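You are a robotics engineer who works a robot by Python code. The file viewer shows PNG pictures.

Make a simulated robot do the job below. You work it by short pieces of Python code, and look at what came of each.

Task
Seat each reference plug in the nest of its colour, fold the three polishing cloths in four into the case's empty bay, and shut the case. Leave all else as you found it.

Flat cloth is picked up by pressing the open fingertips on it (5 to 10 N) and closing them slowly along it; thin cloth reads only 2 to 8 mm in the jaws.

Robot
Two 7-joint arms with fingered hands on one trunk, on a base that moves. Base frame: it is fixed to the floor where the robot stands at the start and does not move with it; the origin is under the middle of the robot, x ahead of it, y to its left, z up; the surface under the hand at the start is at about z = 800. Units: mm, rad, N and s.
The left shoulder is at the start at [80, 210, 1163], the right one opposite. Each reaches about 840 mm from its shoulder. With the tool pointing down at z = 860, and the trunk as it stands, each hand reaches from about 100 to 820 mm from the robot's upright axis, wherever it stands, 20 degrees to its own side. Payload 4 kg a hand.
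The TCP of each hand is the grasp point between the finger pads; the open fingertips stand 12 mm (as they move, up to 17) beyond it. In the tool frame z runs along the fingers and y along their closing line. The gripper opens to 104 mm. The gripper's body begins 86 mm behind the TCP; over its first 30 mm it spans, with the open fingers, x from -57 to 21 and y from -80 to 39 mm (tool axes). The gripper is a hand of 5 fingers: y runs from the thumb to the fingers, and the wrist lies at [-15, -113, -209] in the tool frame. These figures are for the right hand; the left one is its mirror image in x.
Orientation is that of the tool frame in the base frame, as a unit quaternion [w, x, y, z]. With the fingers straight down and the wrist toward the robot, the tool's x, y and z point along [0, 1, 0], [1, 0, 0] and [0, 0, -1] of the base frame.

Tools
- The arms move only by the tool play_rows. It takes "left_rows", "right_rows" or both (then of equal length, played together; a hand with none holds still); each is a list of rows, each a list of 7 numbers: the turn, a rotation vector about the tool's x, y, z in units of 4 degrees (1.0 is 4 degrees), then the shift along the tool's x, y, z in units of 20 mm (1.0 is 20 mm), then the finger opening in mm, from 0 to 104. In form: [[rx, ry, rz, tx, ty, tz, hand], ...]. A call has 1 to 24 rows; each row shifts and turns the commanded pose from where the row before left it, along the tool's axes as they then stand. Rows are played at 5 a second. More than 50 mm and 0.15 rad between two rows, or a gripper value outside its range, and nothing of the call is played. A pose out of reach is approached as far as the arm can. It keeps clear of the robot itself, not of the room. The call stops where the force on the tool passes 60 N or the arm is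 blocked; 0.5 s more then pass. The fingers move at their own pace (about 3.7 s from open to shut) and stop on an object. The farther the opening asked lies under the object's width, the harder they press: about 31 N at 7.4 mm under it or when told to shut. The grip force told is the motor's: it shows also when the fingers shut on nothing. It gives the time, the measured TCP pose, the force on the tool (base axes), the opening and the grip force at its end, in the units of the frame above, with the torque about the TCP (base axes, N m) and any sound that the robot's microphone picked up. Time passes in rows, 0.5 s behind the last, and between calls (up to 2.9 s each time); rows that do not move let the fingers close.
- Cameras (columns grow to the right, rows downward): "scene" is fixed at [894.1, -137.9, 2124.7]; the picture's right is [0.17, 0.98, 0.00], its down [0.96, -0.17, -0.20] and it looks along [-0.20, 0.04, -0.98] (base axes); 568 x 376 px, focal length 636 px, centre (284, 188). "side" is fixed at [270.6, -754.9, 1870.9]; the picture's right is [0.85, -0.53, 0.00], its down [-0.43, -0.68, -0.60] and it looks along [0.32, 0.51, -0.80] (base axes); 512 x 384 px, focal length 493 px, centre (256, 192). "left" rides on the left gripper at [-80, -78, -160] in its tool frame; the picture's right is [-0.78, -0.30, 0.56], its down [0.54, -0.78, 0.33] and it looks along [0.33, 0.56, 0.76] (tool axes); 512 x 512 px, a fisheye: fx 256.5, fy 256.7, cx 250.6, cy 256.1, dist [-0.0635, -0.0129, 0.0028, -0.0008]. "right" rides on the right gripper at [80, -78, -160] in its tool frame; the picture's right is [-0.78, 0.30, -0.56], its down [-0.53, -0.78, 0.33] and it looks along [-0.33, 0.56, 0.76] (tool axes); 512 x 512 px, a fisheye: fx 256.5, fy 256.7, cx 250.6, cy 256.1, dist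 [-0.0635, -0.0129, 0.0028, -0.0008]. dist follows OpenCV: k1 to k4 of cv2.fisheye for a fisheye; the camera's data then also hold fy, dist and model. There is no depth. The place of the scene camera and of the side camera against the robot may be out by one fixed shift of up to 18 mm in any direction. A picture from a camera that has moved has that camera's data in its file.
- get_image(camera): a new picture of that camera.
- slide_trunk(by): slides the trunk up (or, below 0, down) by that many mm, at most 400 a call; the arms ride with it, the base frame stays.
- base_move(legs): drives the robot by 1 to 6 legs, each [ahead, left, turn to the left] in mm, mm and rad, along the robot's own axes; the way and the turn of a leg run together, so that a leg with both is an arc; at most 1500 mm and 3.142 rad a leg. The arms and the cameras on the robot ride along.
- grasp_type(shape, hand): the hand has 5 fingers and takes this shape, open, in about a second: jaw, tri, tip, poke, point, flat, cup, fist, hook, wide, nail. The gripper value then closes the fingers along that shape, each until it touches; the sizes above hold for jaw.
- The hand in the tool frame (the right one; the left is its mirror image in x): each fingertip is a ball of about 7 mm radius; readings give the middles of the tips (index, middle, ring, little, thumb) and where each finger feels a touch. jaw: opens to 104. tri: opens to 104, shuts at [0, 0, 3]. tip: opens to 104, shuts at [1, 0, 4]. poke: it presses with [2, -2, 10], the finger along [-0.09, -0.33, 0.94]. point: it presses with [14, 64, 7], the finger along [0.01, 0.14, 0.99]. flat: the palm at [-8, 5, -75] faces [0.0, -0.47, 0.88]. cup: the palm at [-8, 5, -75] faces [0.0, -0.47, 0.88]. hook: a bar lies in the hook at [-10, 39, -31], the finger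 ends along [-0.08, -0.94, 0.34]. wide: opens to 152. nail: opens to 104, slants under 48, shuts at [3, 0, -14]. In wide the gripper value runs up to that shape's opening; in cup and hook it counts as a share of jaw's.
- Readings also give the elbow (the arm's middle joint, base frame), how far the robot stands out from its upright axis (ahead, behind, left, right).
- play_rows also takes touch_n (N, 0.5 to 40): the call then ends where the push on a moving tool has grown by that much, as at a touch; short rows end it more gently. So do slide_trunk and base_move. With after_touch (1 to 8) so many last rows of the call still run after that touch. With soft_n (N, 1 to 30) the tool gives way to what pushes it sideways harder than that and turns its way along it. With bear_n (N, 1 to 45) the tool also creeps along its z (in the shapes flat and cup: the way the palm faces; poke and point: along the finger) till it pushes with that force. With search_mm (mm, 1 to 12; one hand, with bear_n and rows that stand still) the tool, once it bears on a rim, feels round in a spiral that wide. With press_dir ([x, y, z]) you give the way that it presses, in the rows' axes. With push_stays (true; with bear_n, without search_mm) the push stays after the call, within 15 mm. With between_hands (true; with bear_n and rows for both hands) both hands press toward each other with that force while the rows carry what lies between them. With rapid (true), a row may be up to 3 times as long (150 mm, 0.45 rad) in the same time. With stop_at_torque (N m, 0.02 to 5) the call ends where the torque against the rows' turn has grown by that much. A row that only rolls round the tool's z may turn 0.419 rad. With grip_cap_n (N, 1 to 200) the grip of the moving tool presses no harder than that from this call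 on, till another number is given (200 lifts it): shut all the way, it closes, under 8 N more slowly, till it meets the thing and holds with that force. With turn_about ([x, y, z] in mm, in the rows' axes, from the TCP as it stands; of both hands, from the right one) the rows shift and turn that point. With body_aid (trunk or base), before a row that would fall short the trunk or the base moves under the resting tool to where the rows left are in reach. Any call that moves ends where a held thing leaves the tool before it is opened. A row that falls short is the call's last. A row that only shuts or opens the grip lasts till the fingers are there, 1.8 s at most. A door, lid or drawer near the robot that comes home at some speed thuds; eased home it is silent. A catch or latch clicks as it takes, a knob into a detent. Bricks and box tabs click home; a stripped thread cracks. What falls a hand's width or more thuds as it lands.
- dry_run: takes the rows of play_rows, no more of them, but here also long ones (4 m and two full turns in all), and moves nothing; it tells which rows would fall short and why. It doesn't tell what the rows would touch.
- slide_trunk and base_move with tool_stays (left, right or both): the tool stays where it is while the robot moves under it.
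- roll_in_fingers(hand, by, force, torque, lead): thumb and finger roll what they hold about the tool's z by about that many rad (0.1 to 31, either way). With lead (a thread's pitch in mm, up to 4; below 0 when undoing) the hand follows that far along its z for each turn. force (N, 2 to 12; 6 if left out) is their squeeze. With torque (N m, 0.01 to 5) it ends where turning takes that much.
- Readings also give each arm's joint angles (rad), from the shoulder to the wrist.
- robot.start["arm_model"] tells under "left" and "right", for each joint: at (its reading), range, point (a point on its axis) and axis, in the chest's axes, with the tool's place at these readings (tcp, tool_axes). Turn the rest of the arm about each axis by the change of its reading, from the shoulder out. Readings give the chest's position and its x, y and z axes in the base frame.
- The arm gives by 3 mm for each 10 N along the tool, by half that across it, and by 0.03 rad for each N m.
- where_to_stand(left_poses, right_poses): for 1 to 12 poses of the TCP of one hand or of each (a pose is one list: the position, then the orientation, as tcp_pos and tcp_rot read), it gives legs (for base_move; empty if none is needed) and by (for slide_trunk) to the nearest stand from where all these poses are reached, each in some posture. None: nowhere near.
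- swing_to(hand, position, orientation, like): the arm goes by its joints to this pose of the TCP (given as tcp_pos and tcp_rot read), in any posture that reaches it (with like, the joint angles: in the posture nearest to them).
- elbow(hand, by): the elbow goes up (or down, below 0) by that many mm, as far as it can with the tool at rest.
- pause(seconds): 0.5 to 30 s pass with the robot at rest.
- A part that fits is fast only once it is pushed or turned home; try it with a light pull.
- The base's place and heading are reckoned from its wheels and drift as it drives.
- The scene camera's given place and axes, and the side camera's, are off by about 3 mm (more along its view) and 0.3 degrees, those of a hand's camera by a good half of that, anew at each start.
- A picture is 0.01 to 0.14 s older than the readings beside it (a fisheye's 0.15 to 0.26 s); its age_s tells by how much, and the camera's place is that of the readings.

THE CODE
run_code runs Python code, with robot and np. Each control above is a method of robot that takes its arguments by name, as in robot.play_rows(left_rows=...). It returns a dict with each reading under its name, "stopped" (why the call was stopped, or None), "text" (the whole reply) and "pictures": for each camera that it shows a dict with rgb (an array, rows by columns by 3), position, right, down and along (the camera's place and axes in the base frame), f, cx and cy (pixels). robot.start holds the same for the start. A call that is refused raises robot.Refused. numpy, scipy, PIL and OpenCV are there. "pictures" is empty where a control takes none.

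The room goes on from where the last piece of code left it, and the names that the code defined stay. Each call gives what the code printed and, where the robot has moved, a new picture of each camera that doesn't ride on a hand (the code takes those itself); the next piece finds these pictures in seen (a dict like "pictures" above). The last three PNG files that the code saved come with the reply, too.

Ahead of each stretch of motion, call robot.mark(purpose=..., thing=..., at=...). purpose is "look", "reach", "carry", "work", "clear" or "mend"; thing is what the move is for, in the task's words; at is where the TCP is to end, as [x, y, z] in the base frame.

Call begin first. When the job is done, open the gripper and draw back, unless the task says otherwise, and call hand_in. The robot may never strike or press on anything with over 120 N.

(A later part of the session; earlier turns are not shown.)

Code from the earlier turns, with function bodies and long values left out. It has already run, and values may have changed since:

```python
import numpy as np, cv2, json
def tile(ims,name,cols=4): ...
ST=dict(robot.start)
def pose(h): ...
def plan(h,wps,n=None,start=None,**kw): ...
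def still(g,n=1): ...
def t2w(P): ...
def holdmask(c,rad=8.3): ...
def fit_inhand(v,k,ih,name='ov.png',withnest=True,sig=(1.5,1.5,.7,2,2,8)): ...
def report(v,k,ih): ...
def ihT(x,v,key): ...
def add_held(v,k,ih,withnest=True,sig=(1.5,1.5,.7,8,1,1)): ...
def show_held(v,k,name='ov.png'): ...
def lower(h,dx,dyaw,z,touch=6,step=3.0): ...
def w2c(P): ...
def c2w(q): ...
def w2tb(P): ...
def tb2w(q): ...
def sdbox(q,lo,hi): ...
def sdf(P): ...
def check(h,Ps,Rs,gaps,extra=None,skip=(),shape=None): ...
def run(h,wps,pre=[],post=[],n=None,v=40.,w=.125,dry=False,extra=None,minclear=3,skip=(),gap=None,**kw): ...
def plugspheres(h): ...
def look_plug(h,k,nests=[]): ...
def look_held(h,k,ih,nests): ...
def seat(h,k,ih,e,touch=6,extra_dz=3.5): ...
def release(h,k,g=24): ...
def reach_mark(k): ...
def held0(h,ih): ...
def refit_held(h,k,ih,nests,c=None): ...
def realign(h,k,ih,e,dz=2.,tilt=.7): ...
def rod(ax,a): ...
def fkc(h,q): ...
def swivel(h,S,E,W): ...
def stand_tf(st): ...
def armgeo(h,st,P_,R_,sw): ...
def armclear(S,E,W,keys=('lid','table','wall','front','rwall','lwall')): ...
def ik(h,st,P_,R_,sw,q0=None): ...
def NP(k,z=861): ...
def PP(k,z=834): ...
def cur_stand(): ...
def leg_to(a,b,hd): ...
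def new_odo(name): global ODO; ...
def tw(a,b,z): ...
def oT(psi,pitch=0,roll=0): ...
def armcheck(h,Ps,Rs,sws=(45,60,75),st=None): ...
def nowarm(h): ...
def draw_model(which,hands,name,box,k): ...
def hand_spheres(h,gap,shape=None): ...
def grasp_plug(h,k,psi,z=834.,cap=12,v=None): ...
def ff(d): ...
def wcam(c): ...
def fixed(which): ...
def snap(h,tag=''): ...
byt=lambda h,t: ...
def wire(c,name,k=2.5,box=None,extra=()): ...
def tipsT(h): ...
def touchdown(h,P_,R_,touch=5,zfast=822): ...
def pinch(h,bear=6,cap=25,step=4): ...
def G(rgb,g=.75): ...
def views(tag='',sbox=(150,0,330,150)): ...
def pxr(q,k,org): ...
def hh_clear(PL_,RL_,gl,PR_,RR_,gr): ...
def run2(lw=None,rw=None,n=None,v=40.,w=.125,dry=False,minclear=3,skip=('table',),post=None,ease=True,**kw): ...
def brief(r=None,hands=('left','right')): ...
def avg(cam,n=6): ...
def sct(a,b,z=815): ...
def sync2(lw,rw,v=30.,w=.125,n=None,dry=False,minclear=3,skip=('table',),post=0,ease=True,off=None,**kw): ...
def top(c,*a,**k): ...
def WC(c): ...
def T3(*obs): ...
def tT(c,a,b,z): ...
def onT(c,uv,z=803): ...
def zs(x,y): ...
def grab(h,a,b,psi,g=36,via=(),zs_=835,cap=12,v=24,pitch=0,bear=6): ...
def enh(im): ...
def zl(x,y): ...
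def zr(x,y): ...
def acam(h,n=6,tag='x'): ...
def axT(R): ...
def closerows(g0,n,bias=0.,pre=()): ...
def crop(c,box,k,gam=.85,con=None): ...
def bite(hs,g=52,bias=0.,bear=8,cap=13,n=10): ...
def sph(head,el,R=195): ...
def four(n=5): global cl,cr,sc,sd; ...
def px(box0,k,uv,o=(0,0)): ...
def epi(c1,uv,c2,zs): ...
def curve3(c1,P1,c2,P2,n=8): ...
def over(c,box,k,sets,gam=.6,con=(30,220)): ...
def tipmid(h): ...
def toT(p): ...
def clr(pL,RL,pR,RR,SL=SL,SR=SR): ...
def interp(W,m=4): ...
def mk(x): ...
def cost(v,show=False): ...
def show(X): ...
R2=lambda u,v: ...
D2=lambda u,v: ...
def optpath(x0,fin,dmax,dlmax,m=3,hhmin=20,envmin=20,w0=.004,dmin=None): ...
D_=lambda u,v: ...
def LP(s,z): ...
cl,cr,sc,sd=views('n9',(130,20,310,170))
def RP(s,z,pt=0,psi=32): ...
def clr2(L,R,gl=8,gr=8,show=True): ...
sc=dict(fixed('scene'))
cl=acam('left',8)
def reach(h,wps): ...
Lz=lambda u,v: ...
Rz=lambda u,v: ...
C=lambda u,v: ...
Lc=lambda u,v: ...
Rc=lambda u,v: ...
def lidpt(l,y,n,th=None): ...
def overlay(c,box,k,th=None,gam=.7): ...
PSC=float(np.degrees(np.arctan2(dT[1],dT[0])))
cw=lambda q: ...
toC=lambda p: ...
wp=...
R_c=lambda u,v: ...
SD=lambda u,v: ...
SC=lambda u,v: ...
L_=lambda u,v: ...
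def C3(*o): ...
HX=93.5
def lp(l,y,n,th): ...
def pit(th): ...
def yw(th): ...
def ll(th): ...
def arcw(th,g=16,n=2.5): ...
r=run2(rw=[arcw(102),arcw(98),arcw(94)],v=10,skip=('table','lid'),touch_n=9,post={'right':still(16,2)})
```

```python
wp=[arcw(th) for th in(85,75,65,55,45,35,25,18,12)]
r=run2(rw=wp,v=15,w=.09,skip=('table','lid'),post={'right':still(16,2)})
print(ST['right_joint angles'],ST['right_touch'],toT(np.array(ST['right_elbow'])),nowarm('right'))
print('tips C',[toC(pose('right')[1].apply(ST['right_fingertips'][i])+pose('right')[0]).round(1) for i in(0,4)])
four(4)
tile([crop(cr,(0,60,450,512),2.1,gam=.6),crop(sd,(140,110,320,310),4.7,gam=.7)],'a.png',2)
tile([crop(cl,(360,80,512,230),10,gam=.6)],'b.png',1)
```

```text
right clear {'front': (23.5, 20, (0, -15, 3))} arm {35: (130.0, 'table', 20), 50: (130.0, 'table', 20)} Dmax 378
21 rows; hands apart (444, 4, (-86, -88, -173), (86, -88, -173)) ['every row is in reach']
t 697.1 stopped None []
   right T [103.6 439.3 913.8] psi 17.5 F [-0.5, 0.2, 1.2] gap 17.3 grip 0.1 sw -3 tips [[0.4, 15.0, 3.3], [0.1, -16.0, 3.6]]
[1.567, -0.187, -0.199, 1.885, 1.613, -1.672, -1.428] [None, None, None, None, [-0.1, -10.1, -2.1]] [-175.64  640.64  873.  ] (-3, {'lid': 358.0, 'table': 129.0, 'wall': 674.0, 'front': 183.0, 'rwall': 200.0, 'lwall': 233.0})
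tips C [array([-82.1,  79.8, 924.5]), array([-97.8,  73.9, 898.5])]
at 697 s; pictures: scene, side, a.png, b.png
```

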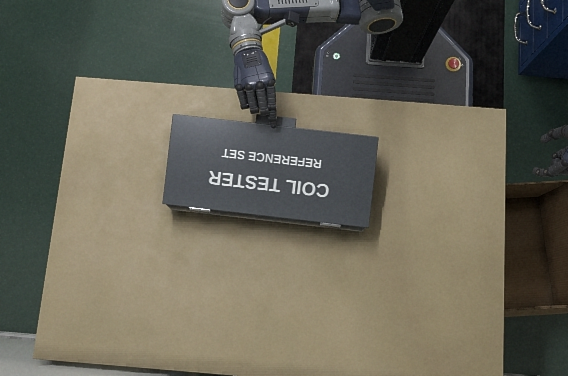

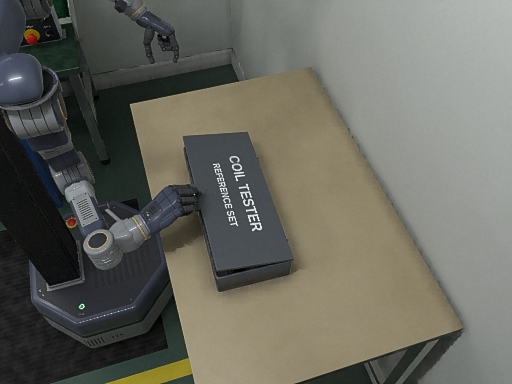

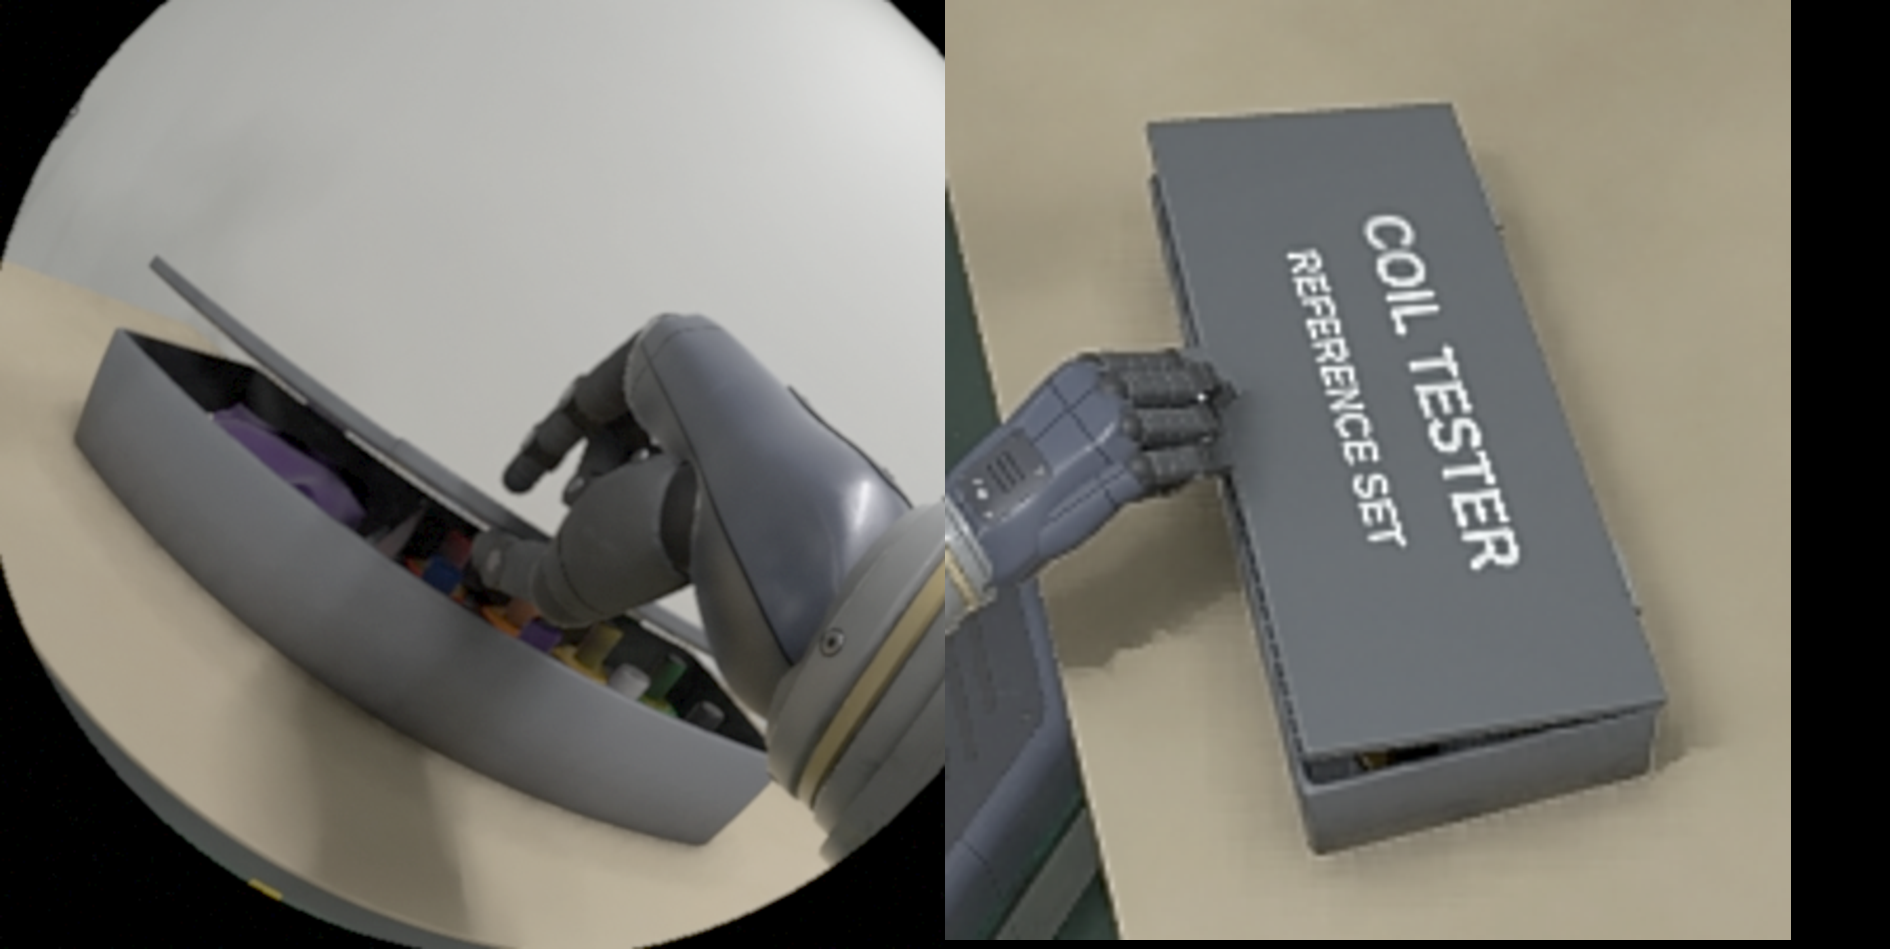

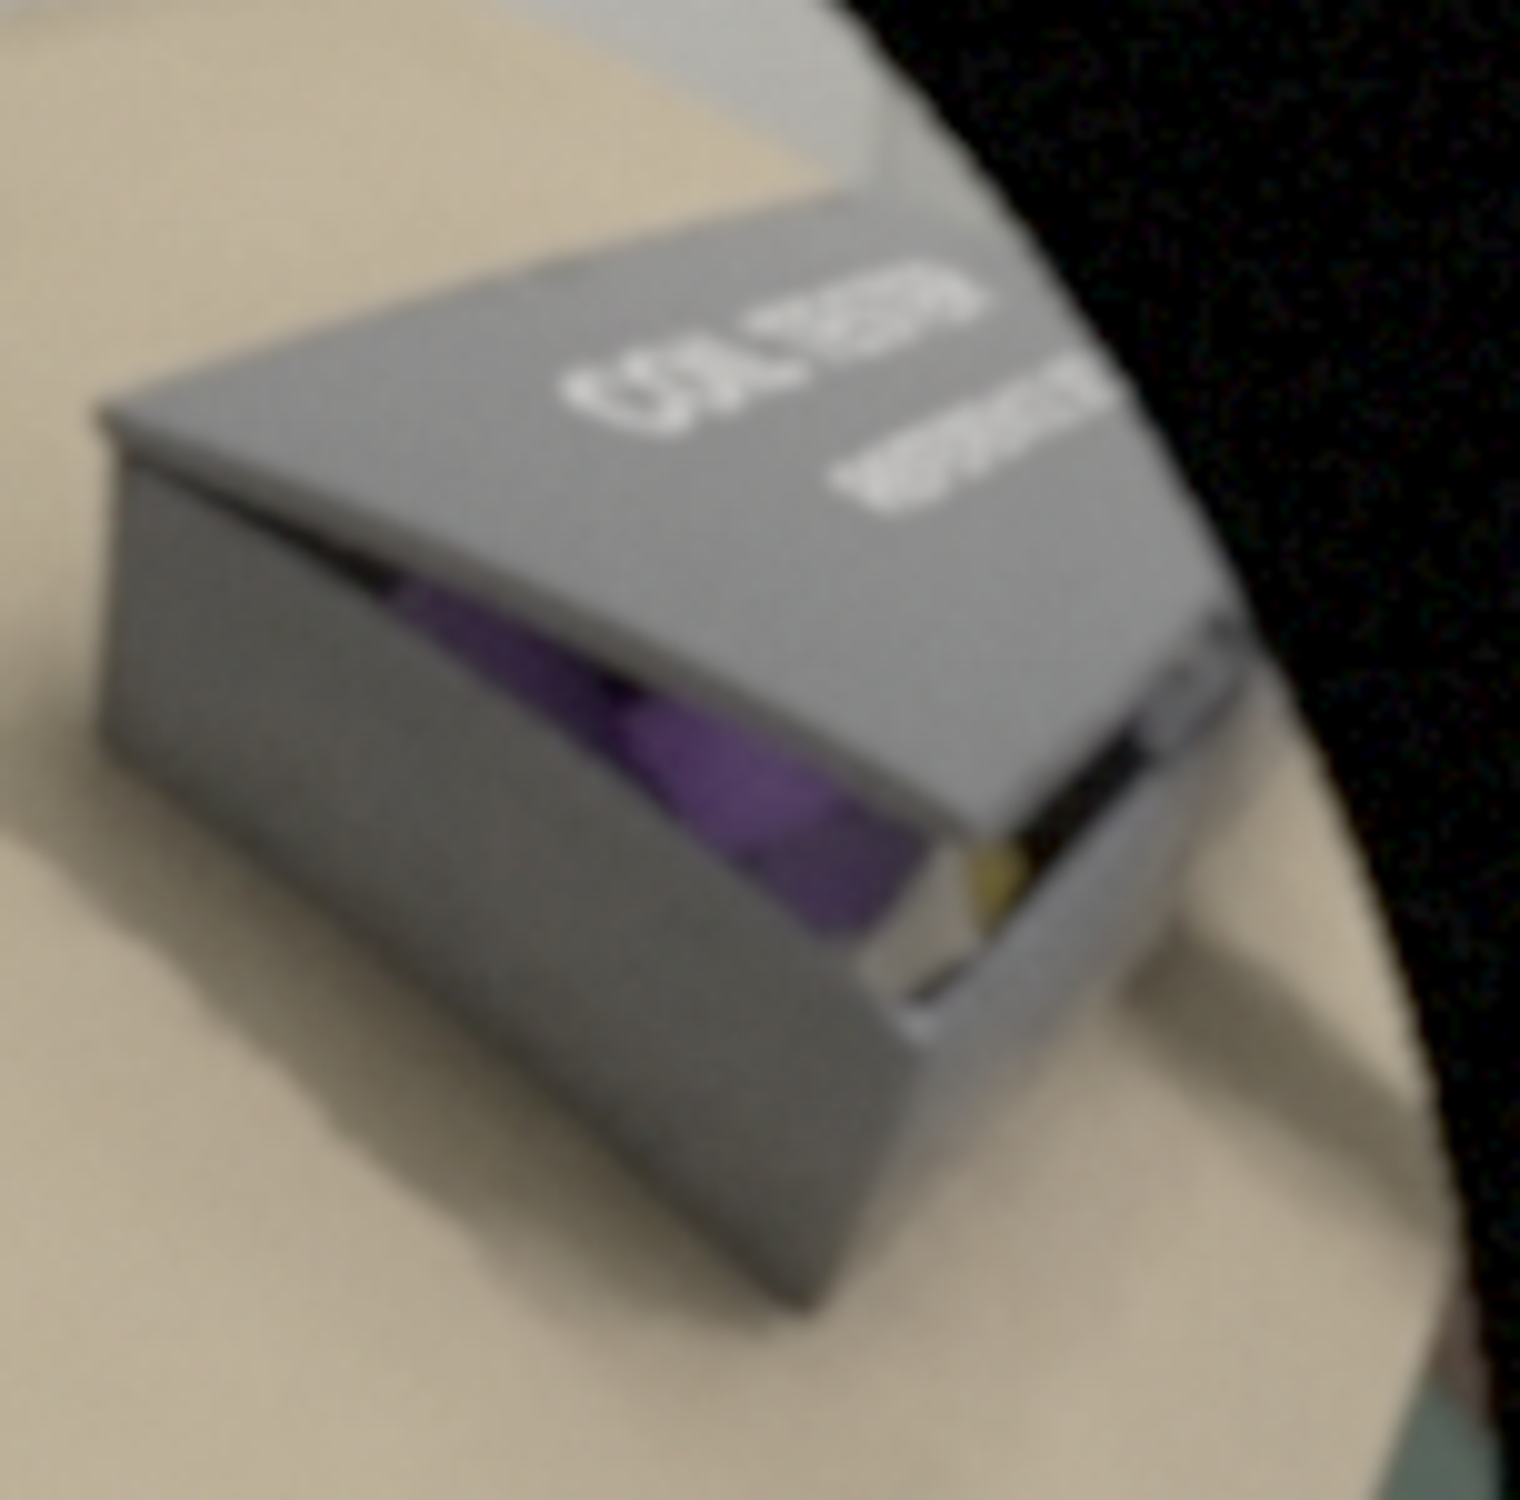

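```python
wp=[arcw(8),arcw(3),arcw(0),(lp(190.5,76,-7,0),oT(yw(0),pit(0)),16)]
r=run2(rw=wp,v=6,w=.06,skip=('table','lid','front'),touch_n=7)
print([l for l in r['text'].split('\n') if 'right' in l or ':' not in l or 'sound' in l])
print('tips C',[toC(pose('right')[1].apply(ST['right_fingertips'][i])+pose('right')[0]).round(1) for i in(0,4)])
four(6)
tile([crop(cr,(0,160,400,480),4.7,gam=.6)],'a.png',1)
tile([crop(cl,(360,100,512,230),10,gam=.6)],'b.png',1)
tile([crop(sd,(170,120,320,300),7,gam=.7)],'c.png',1)
```

```text
right clear {'div': (24.3, 10, (3, 15, 4))} arm {-18: (85.0, 'table', 0), -3: (90.0, 'table', 9)} Dmax 376
11 rows; hands apart (500, 0, (-3, 32, 4), (3, 15, 4)) ['every row is in reach']
t 700.2 stopped stopped in row 11 (right hand): the force on the tool changed by as much as was asked; the commanded pose now lies on the row's line, as far along as the tool got ['heard: click']
   right T [ 98.1 439.8 869.9] psi 18.0 F [-1.0, 0.3, 6.9] gap 17.3 grip 0.1 sw -3 tips [[-0.2, 17.3, 4.0], [0.1, -16.0, 3.6]]
['right_tcp_pos: [519.5, -80.5, 869.9]', 'right_tcp_rot: [0.356, 0.585, 0.624, 0.378]', 'right_wrist_force: [-1.0, 0.3, 6.9]', 'right_ft_torque: [0.05, 0.02, -0.17]', 'right_finger_gap: 17.3', 'right_grasp_force: 0.1', 'right_shape: tip', 'right_fingertips: [[-0.2, 17.3, 4.0], [-7.9, -4.1, -47.1], [-25.3, -7.7, -54.1], [-36.3, -8.3, -62.0], [0.1, -16.0, 3.6]]', 'right_touch: [[0.8, 13.5, 5.3], -, -, -, -]', 'right_joint angles: [1.569, -0.213, -0.166, 1.676, 1.689, -1.723, -1.655]', 'right_elbow: [305.0, 189.0, 875.0]', "right joints allow a turn about the tool's z of: [3.142, -1.222]", "stopped in row 11 (right hand): the force on the tool changed by as much as was asked; the commanded pose now lies on the row's line, as far along as the tool got"]
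tips C [array([-86.9,  79.8, 883.4]), array([-101.8,   74.6,  854. ])]
at 700 s; pictures: scene, side, a.png, b.png, c.png
```

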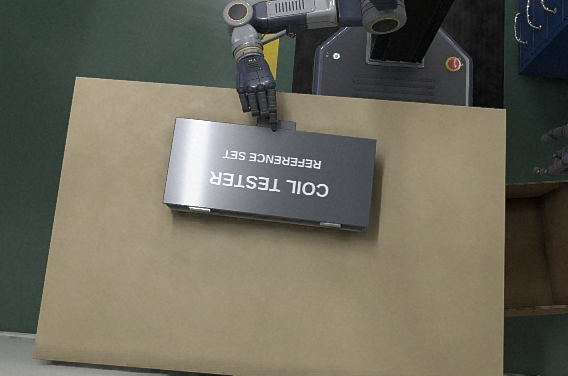

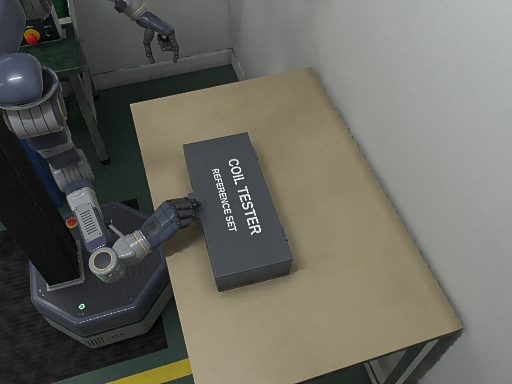

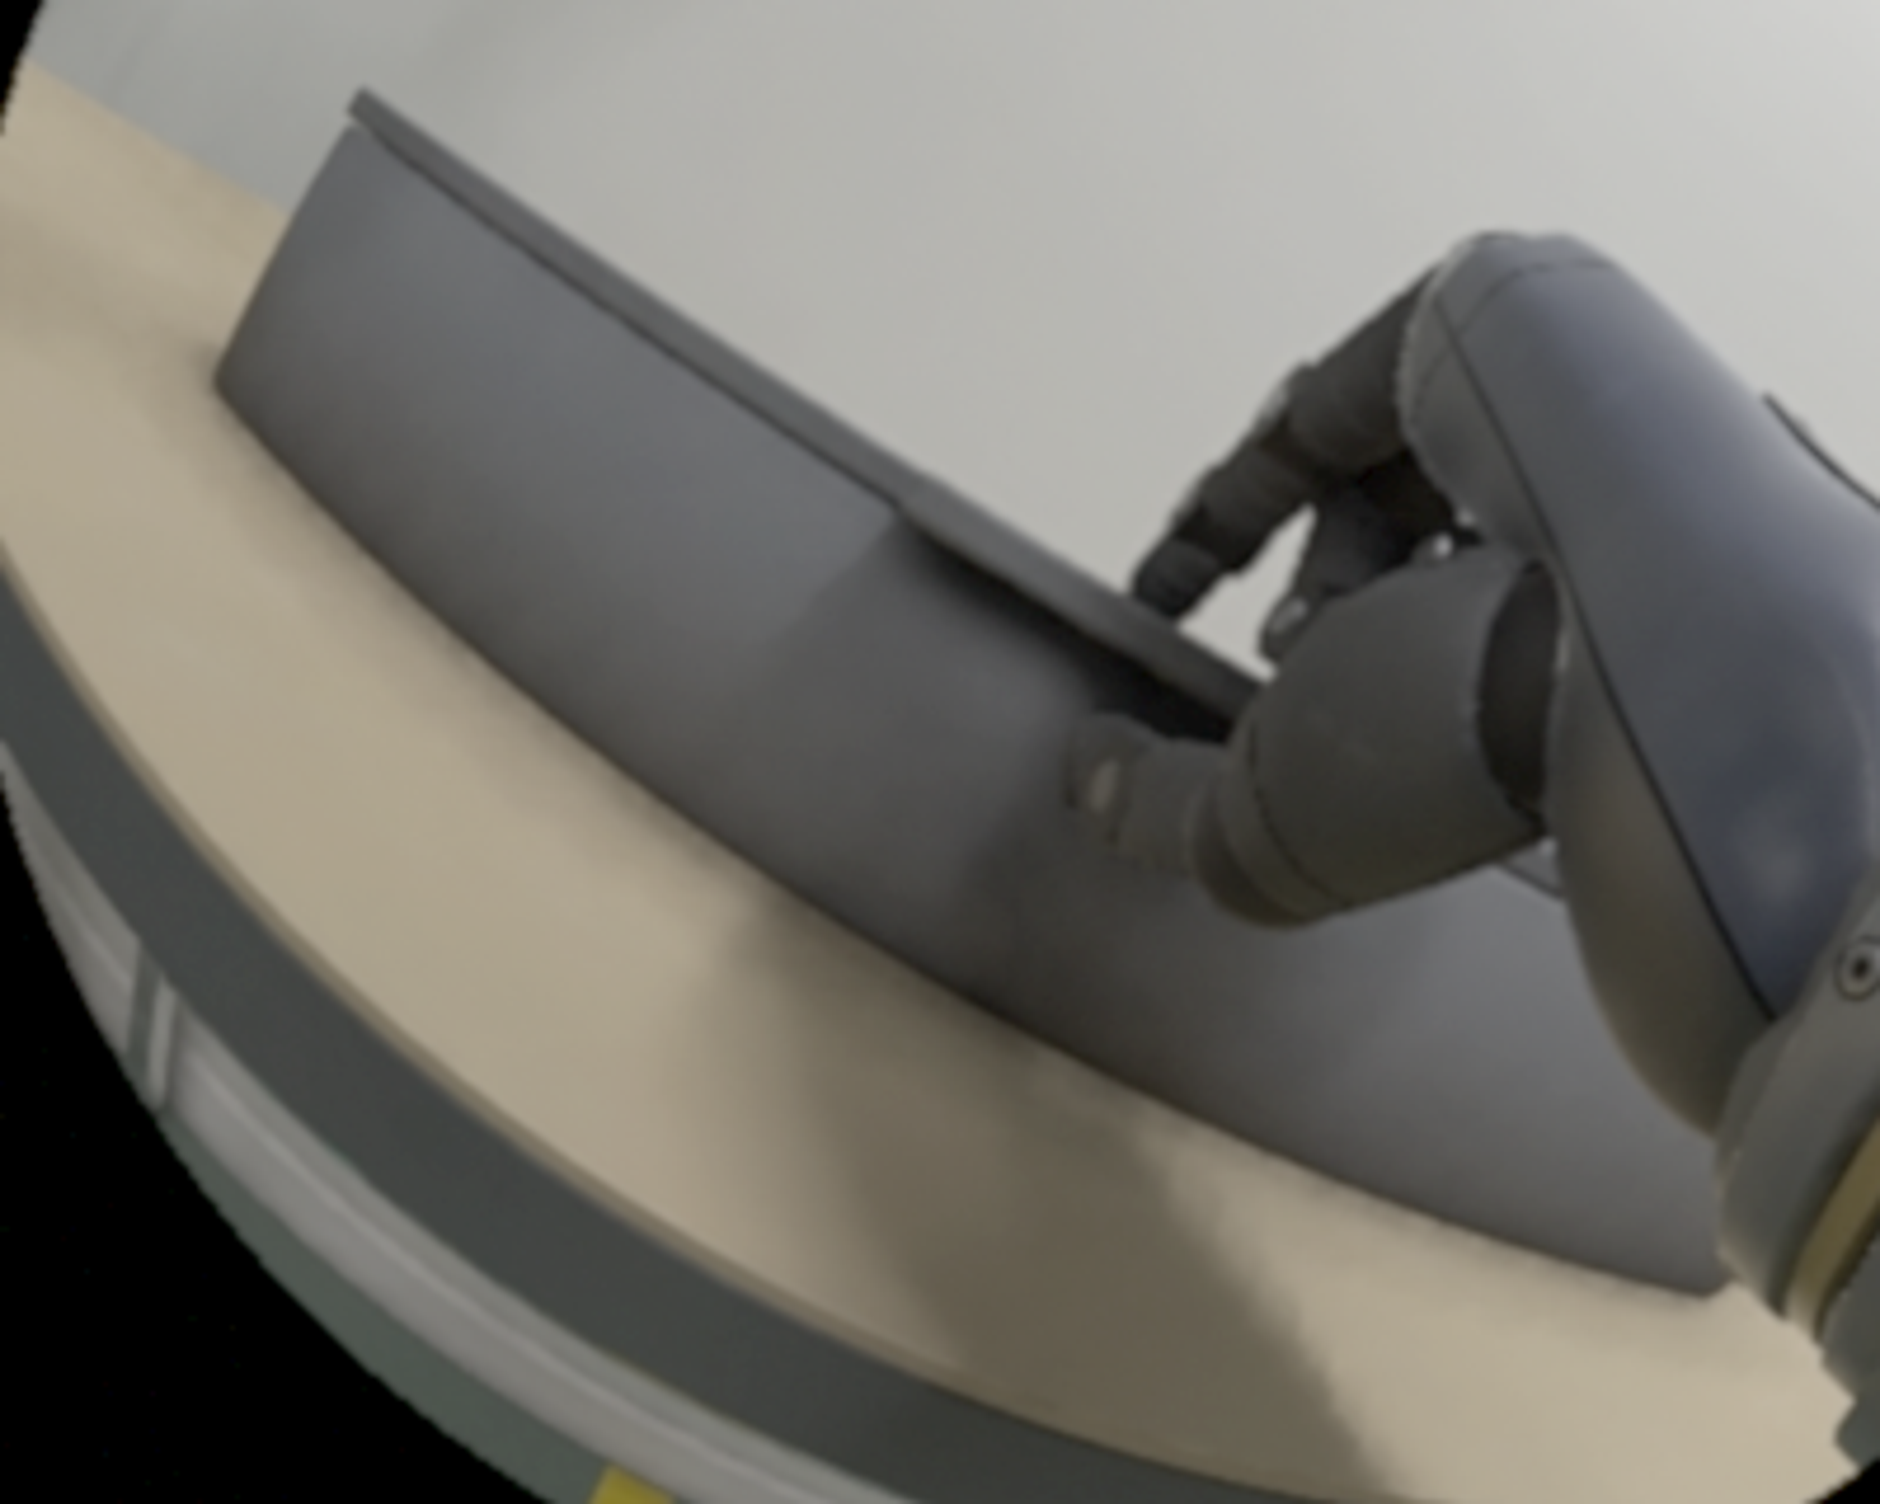

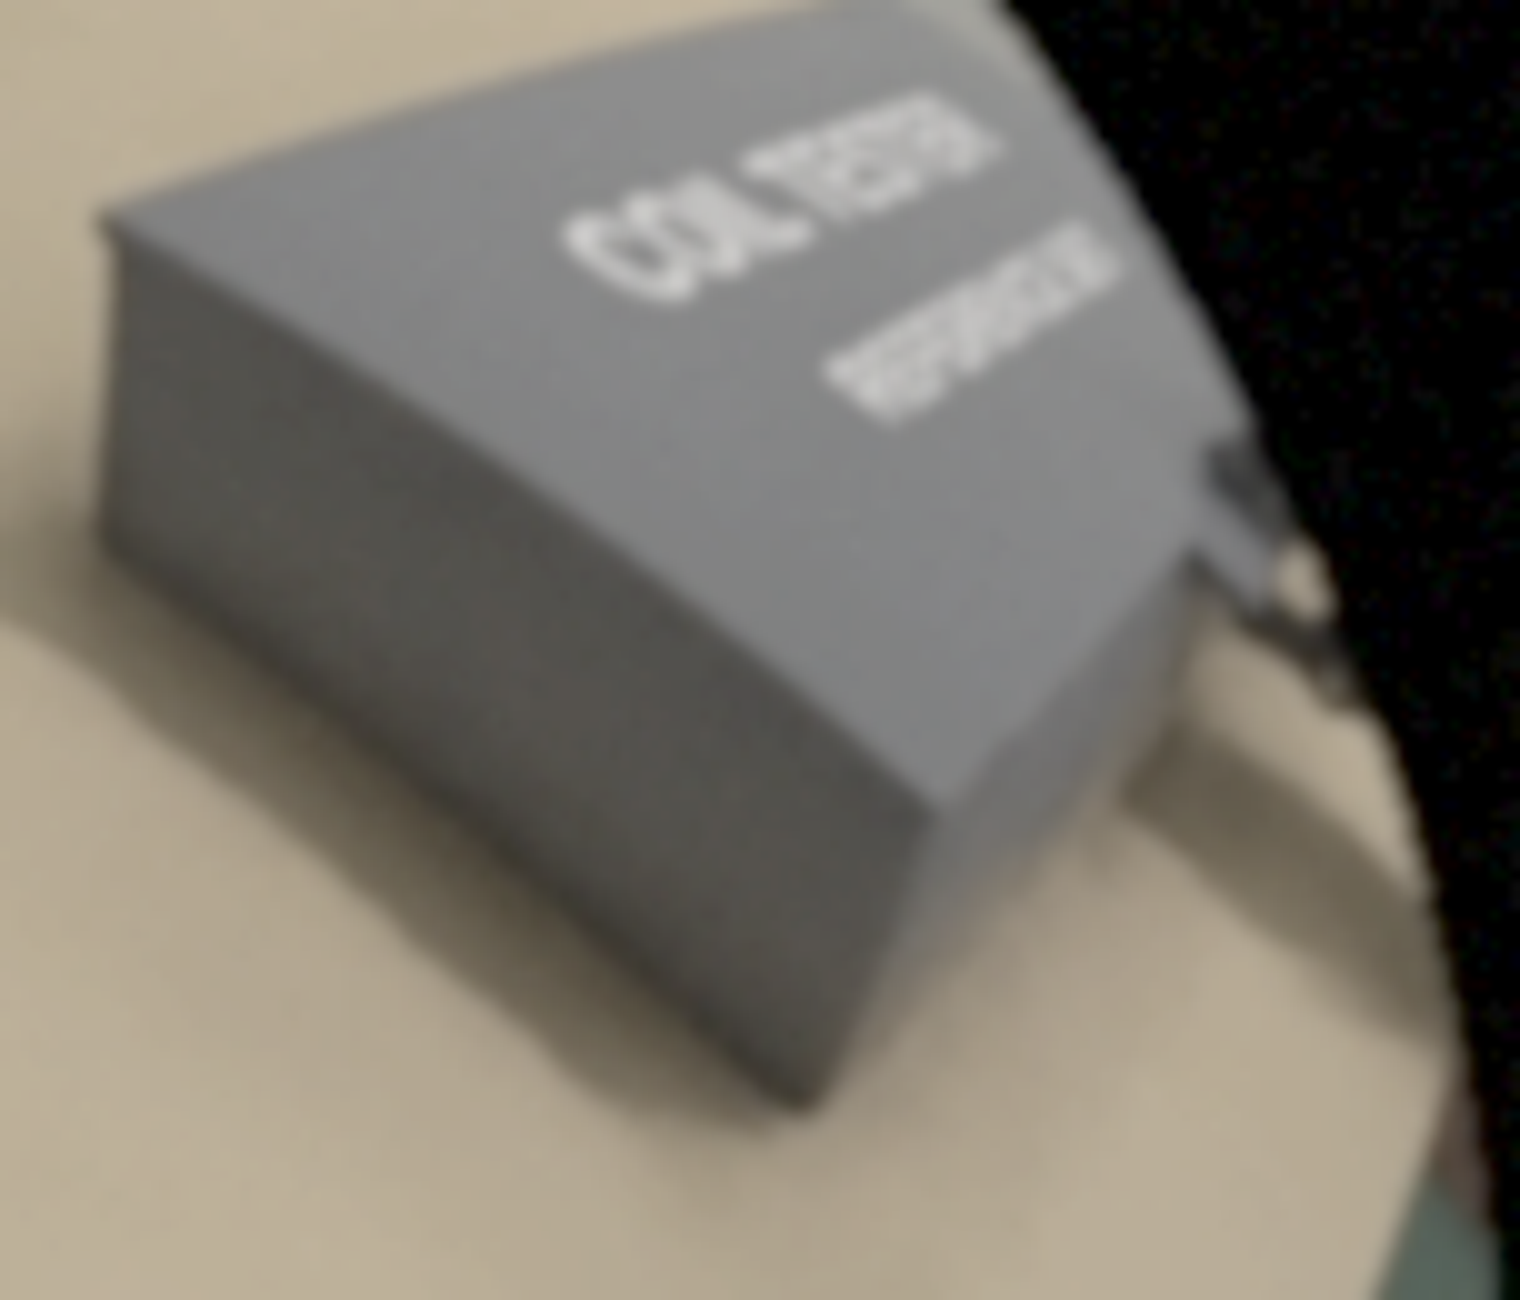

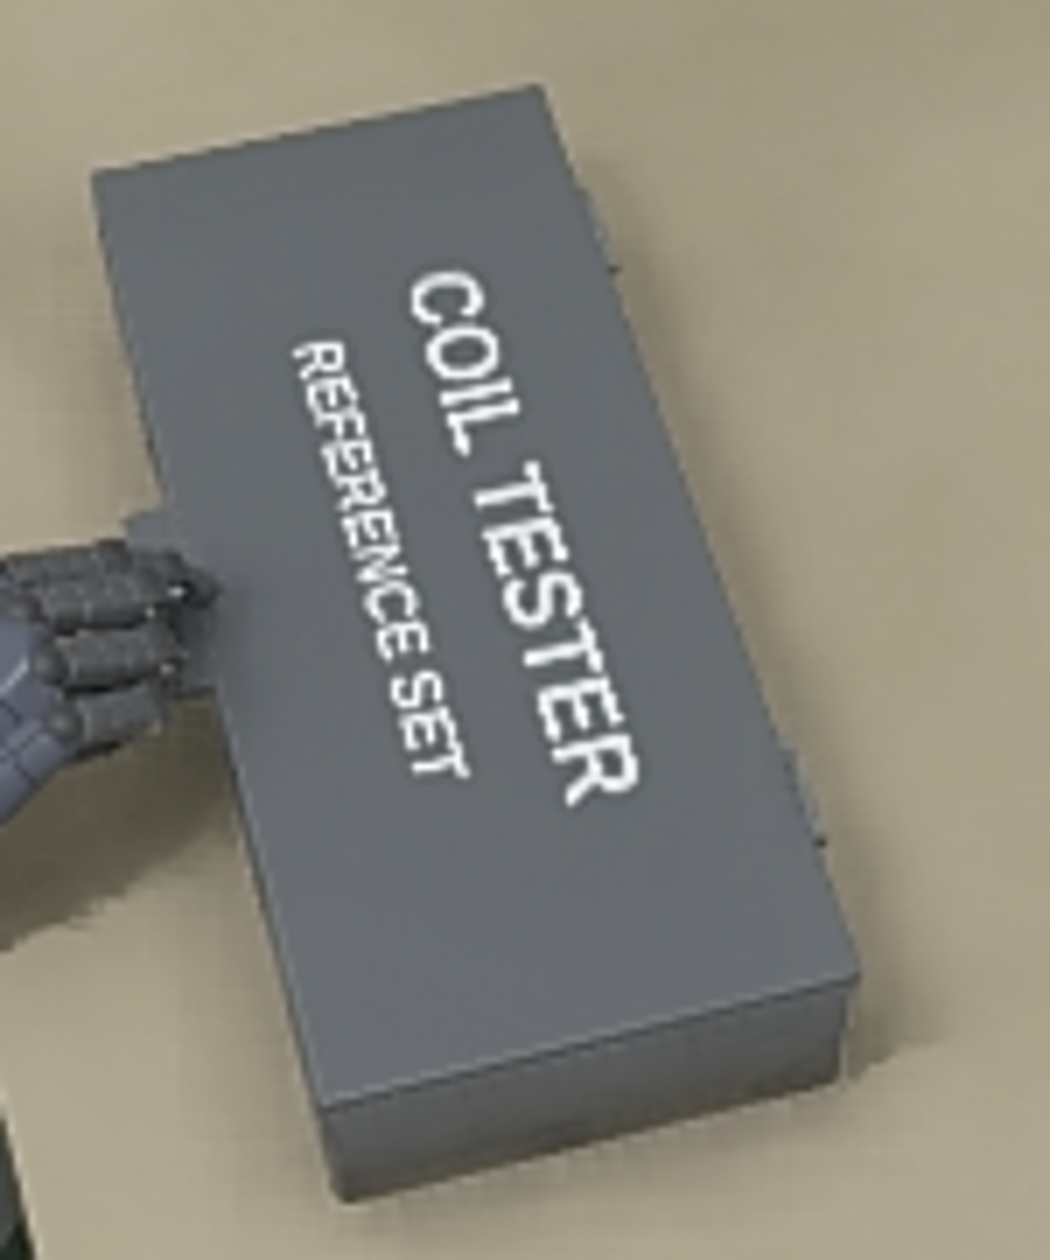

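```python
robot.mark(purpose='clear',thing='case',at=[float(x) for x in tw(15,410,945)])
rw=[(tw(96,439.5,875),oT(18,62),24),(tw(66,431,878),oT(18,62),34),(tw(35,420,905),oT(18,58),60),(tw(15,410,945),oT(18,52),90)]
lw=[(tw(132,971,916),oT(-14,0,-22),56),(tw(125,978,924),oT(-14,1,-22),66),(tw(112,990,938),oT(-14,3,-22),80),(tw(100,1000,950),oT(-14,5,-22),90)]
LIDA=0.
sync2(lw,rw,v=14,w=.08,dry=True,skip=('table','lid'))
rows,Pq,Rq=plan('right',rw,v=14,w=.08); print([ (round(check('right',[p],[R],[r_[6]],skip=())['lid'][0],1) if 'lid' in check('right',[p],[R],[r_[6]],skip=()) else None) for p,R,r_ in zip(Pq,Rq,rows)], check('right',Pq,Rq,[r_[6] for r_ in rows]))
r=sync2(lw,rw,v=14,w=.08,post=4,skip=('table','lid'))
four(6)
tile([crop(cr,(0,0,512,512),1.8,gam=.7),crop(cl,(0,0,512,512),1.8,gam=.7)],'a.png',2)
tile([crop(sc,(0,0,568,376),3.3)],'b.png',1)
tile([crop(sd,(0,0,512,384),3.5)],'c.png',1)
```

```text
left clear {} arm {90: (290.0, 'table', 0), 105: (290.0, 'table', 0)} Dmax 250
right clear {'front': (9.8, 0, (0, -19, 3))} arm {-18: (64.0, 'table', 9), -3: (96.0, 'table', 0)} Dmax 369
12 rows; hands apart (502, 0, (-3, 35, 4), (3, 19, 4)) TCP dist 534..596 ['every row is in reach']
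[3.5, 9.8, 10.4, 23.9, None, None, None, None, None, None, None, None] {'front': (9.8, 0, (0, -19, 3)), 'lid': (3.5, 0, (3, 19, 4)), 'table': (27.6, 3, (0, -60, -30))}
left clear {} arm {90: (290.0, 'table', 0), 105: (290.0, 'table', 0)} Dmax 250
right clear {'front': (9.8, 0, (0, -19, 3))} arm {-18: (64.0, 'table', 9), -3: (96.0, 'table', 0)} Dmax 369
12 rows; hands apart (502, 0, (-3, 35, 4), (3, 19, 4)) TCP dist 534..596 ['every row is in reach']
t 703.5 stopped None []
   left T [100.6 999.5 949.8] psi -13.9 F [0.2, 0.6, -1.2] gap 89.6 grip 0.0 sw 102 tips [[-1.0, 53.1, 4.0], [-0.2, -53.1, 3.7]]
   right T [ 16.3 409.8 944.8] psi 17.9 F [-0.6, 0.8, 0.6] gap 90.7 grip 0.0 sw 0 tips [[0.2, 52.5, 4.1], [-0.6, -52.6, 2.7]]
at 704 s; pictures: scene, side, a.png, b.png, c.png
```

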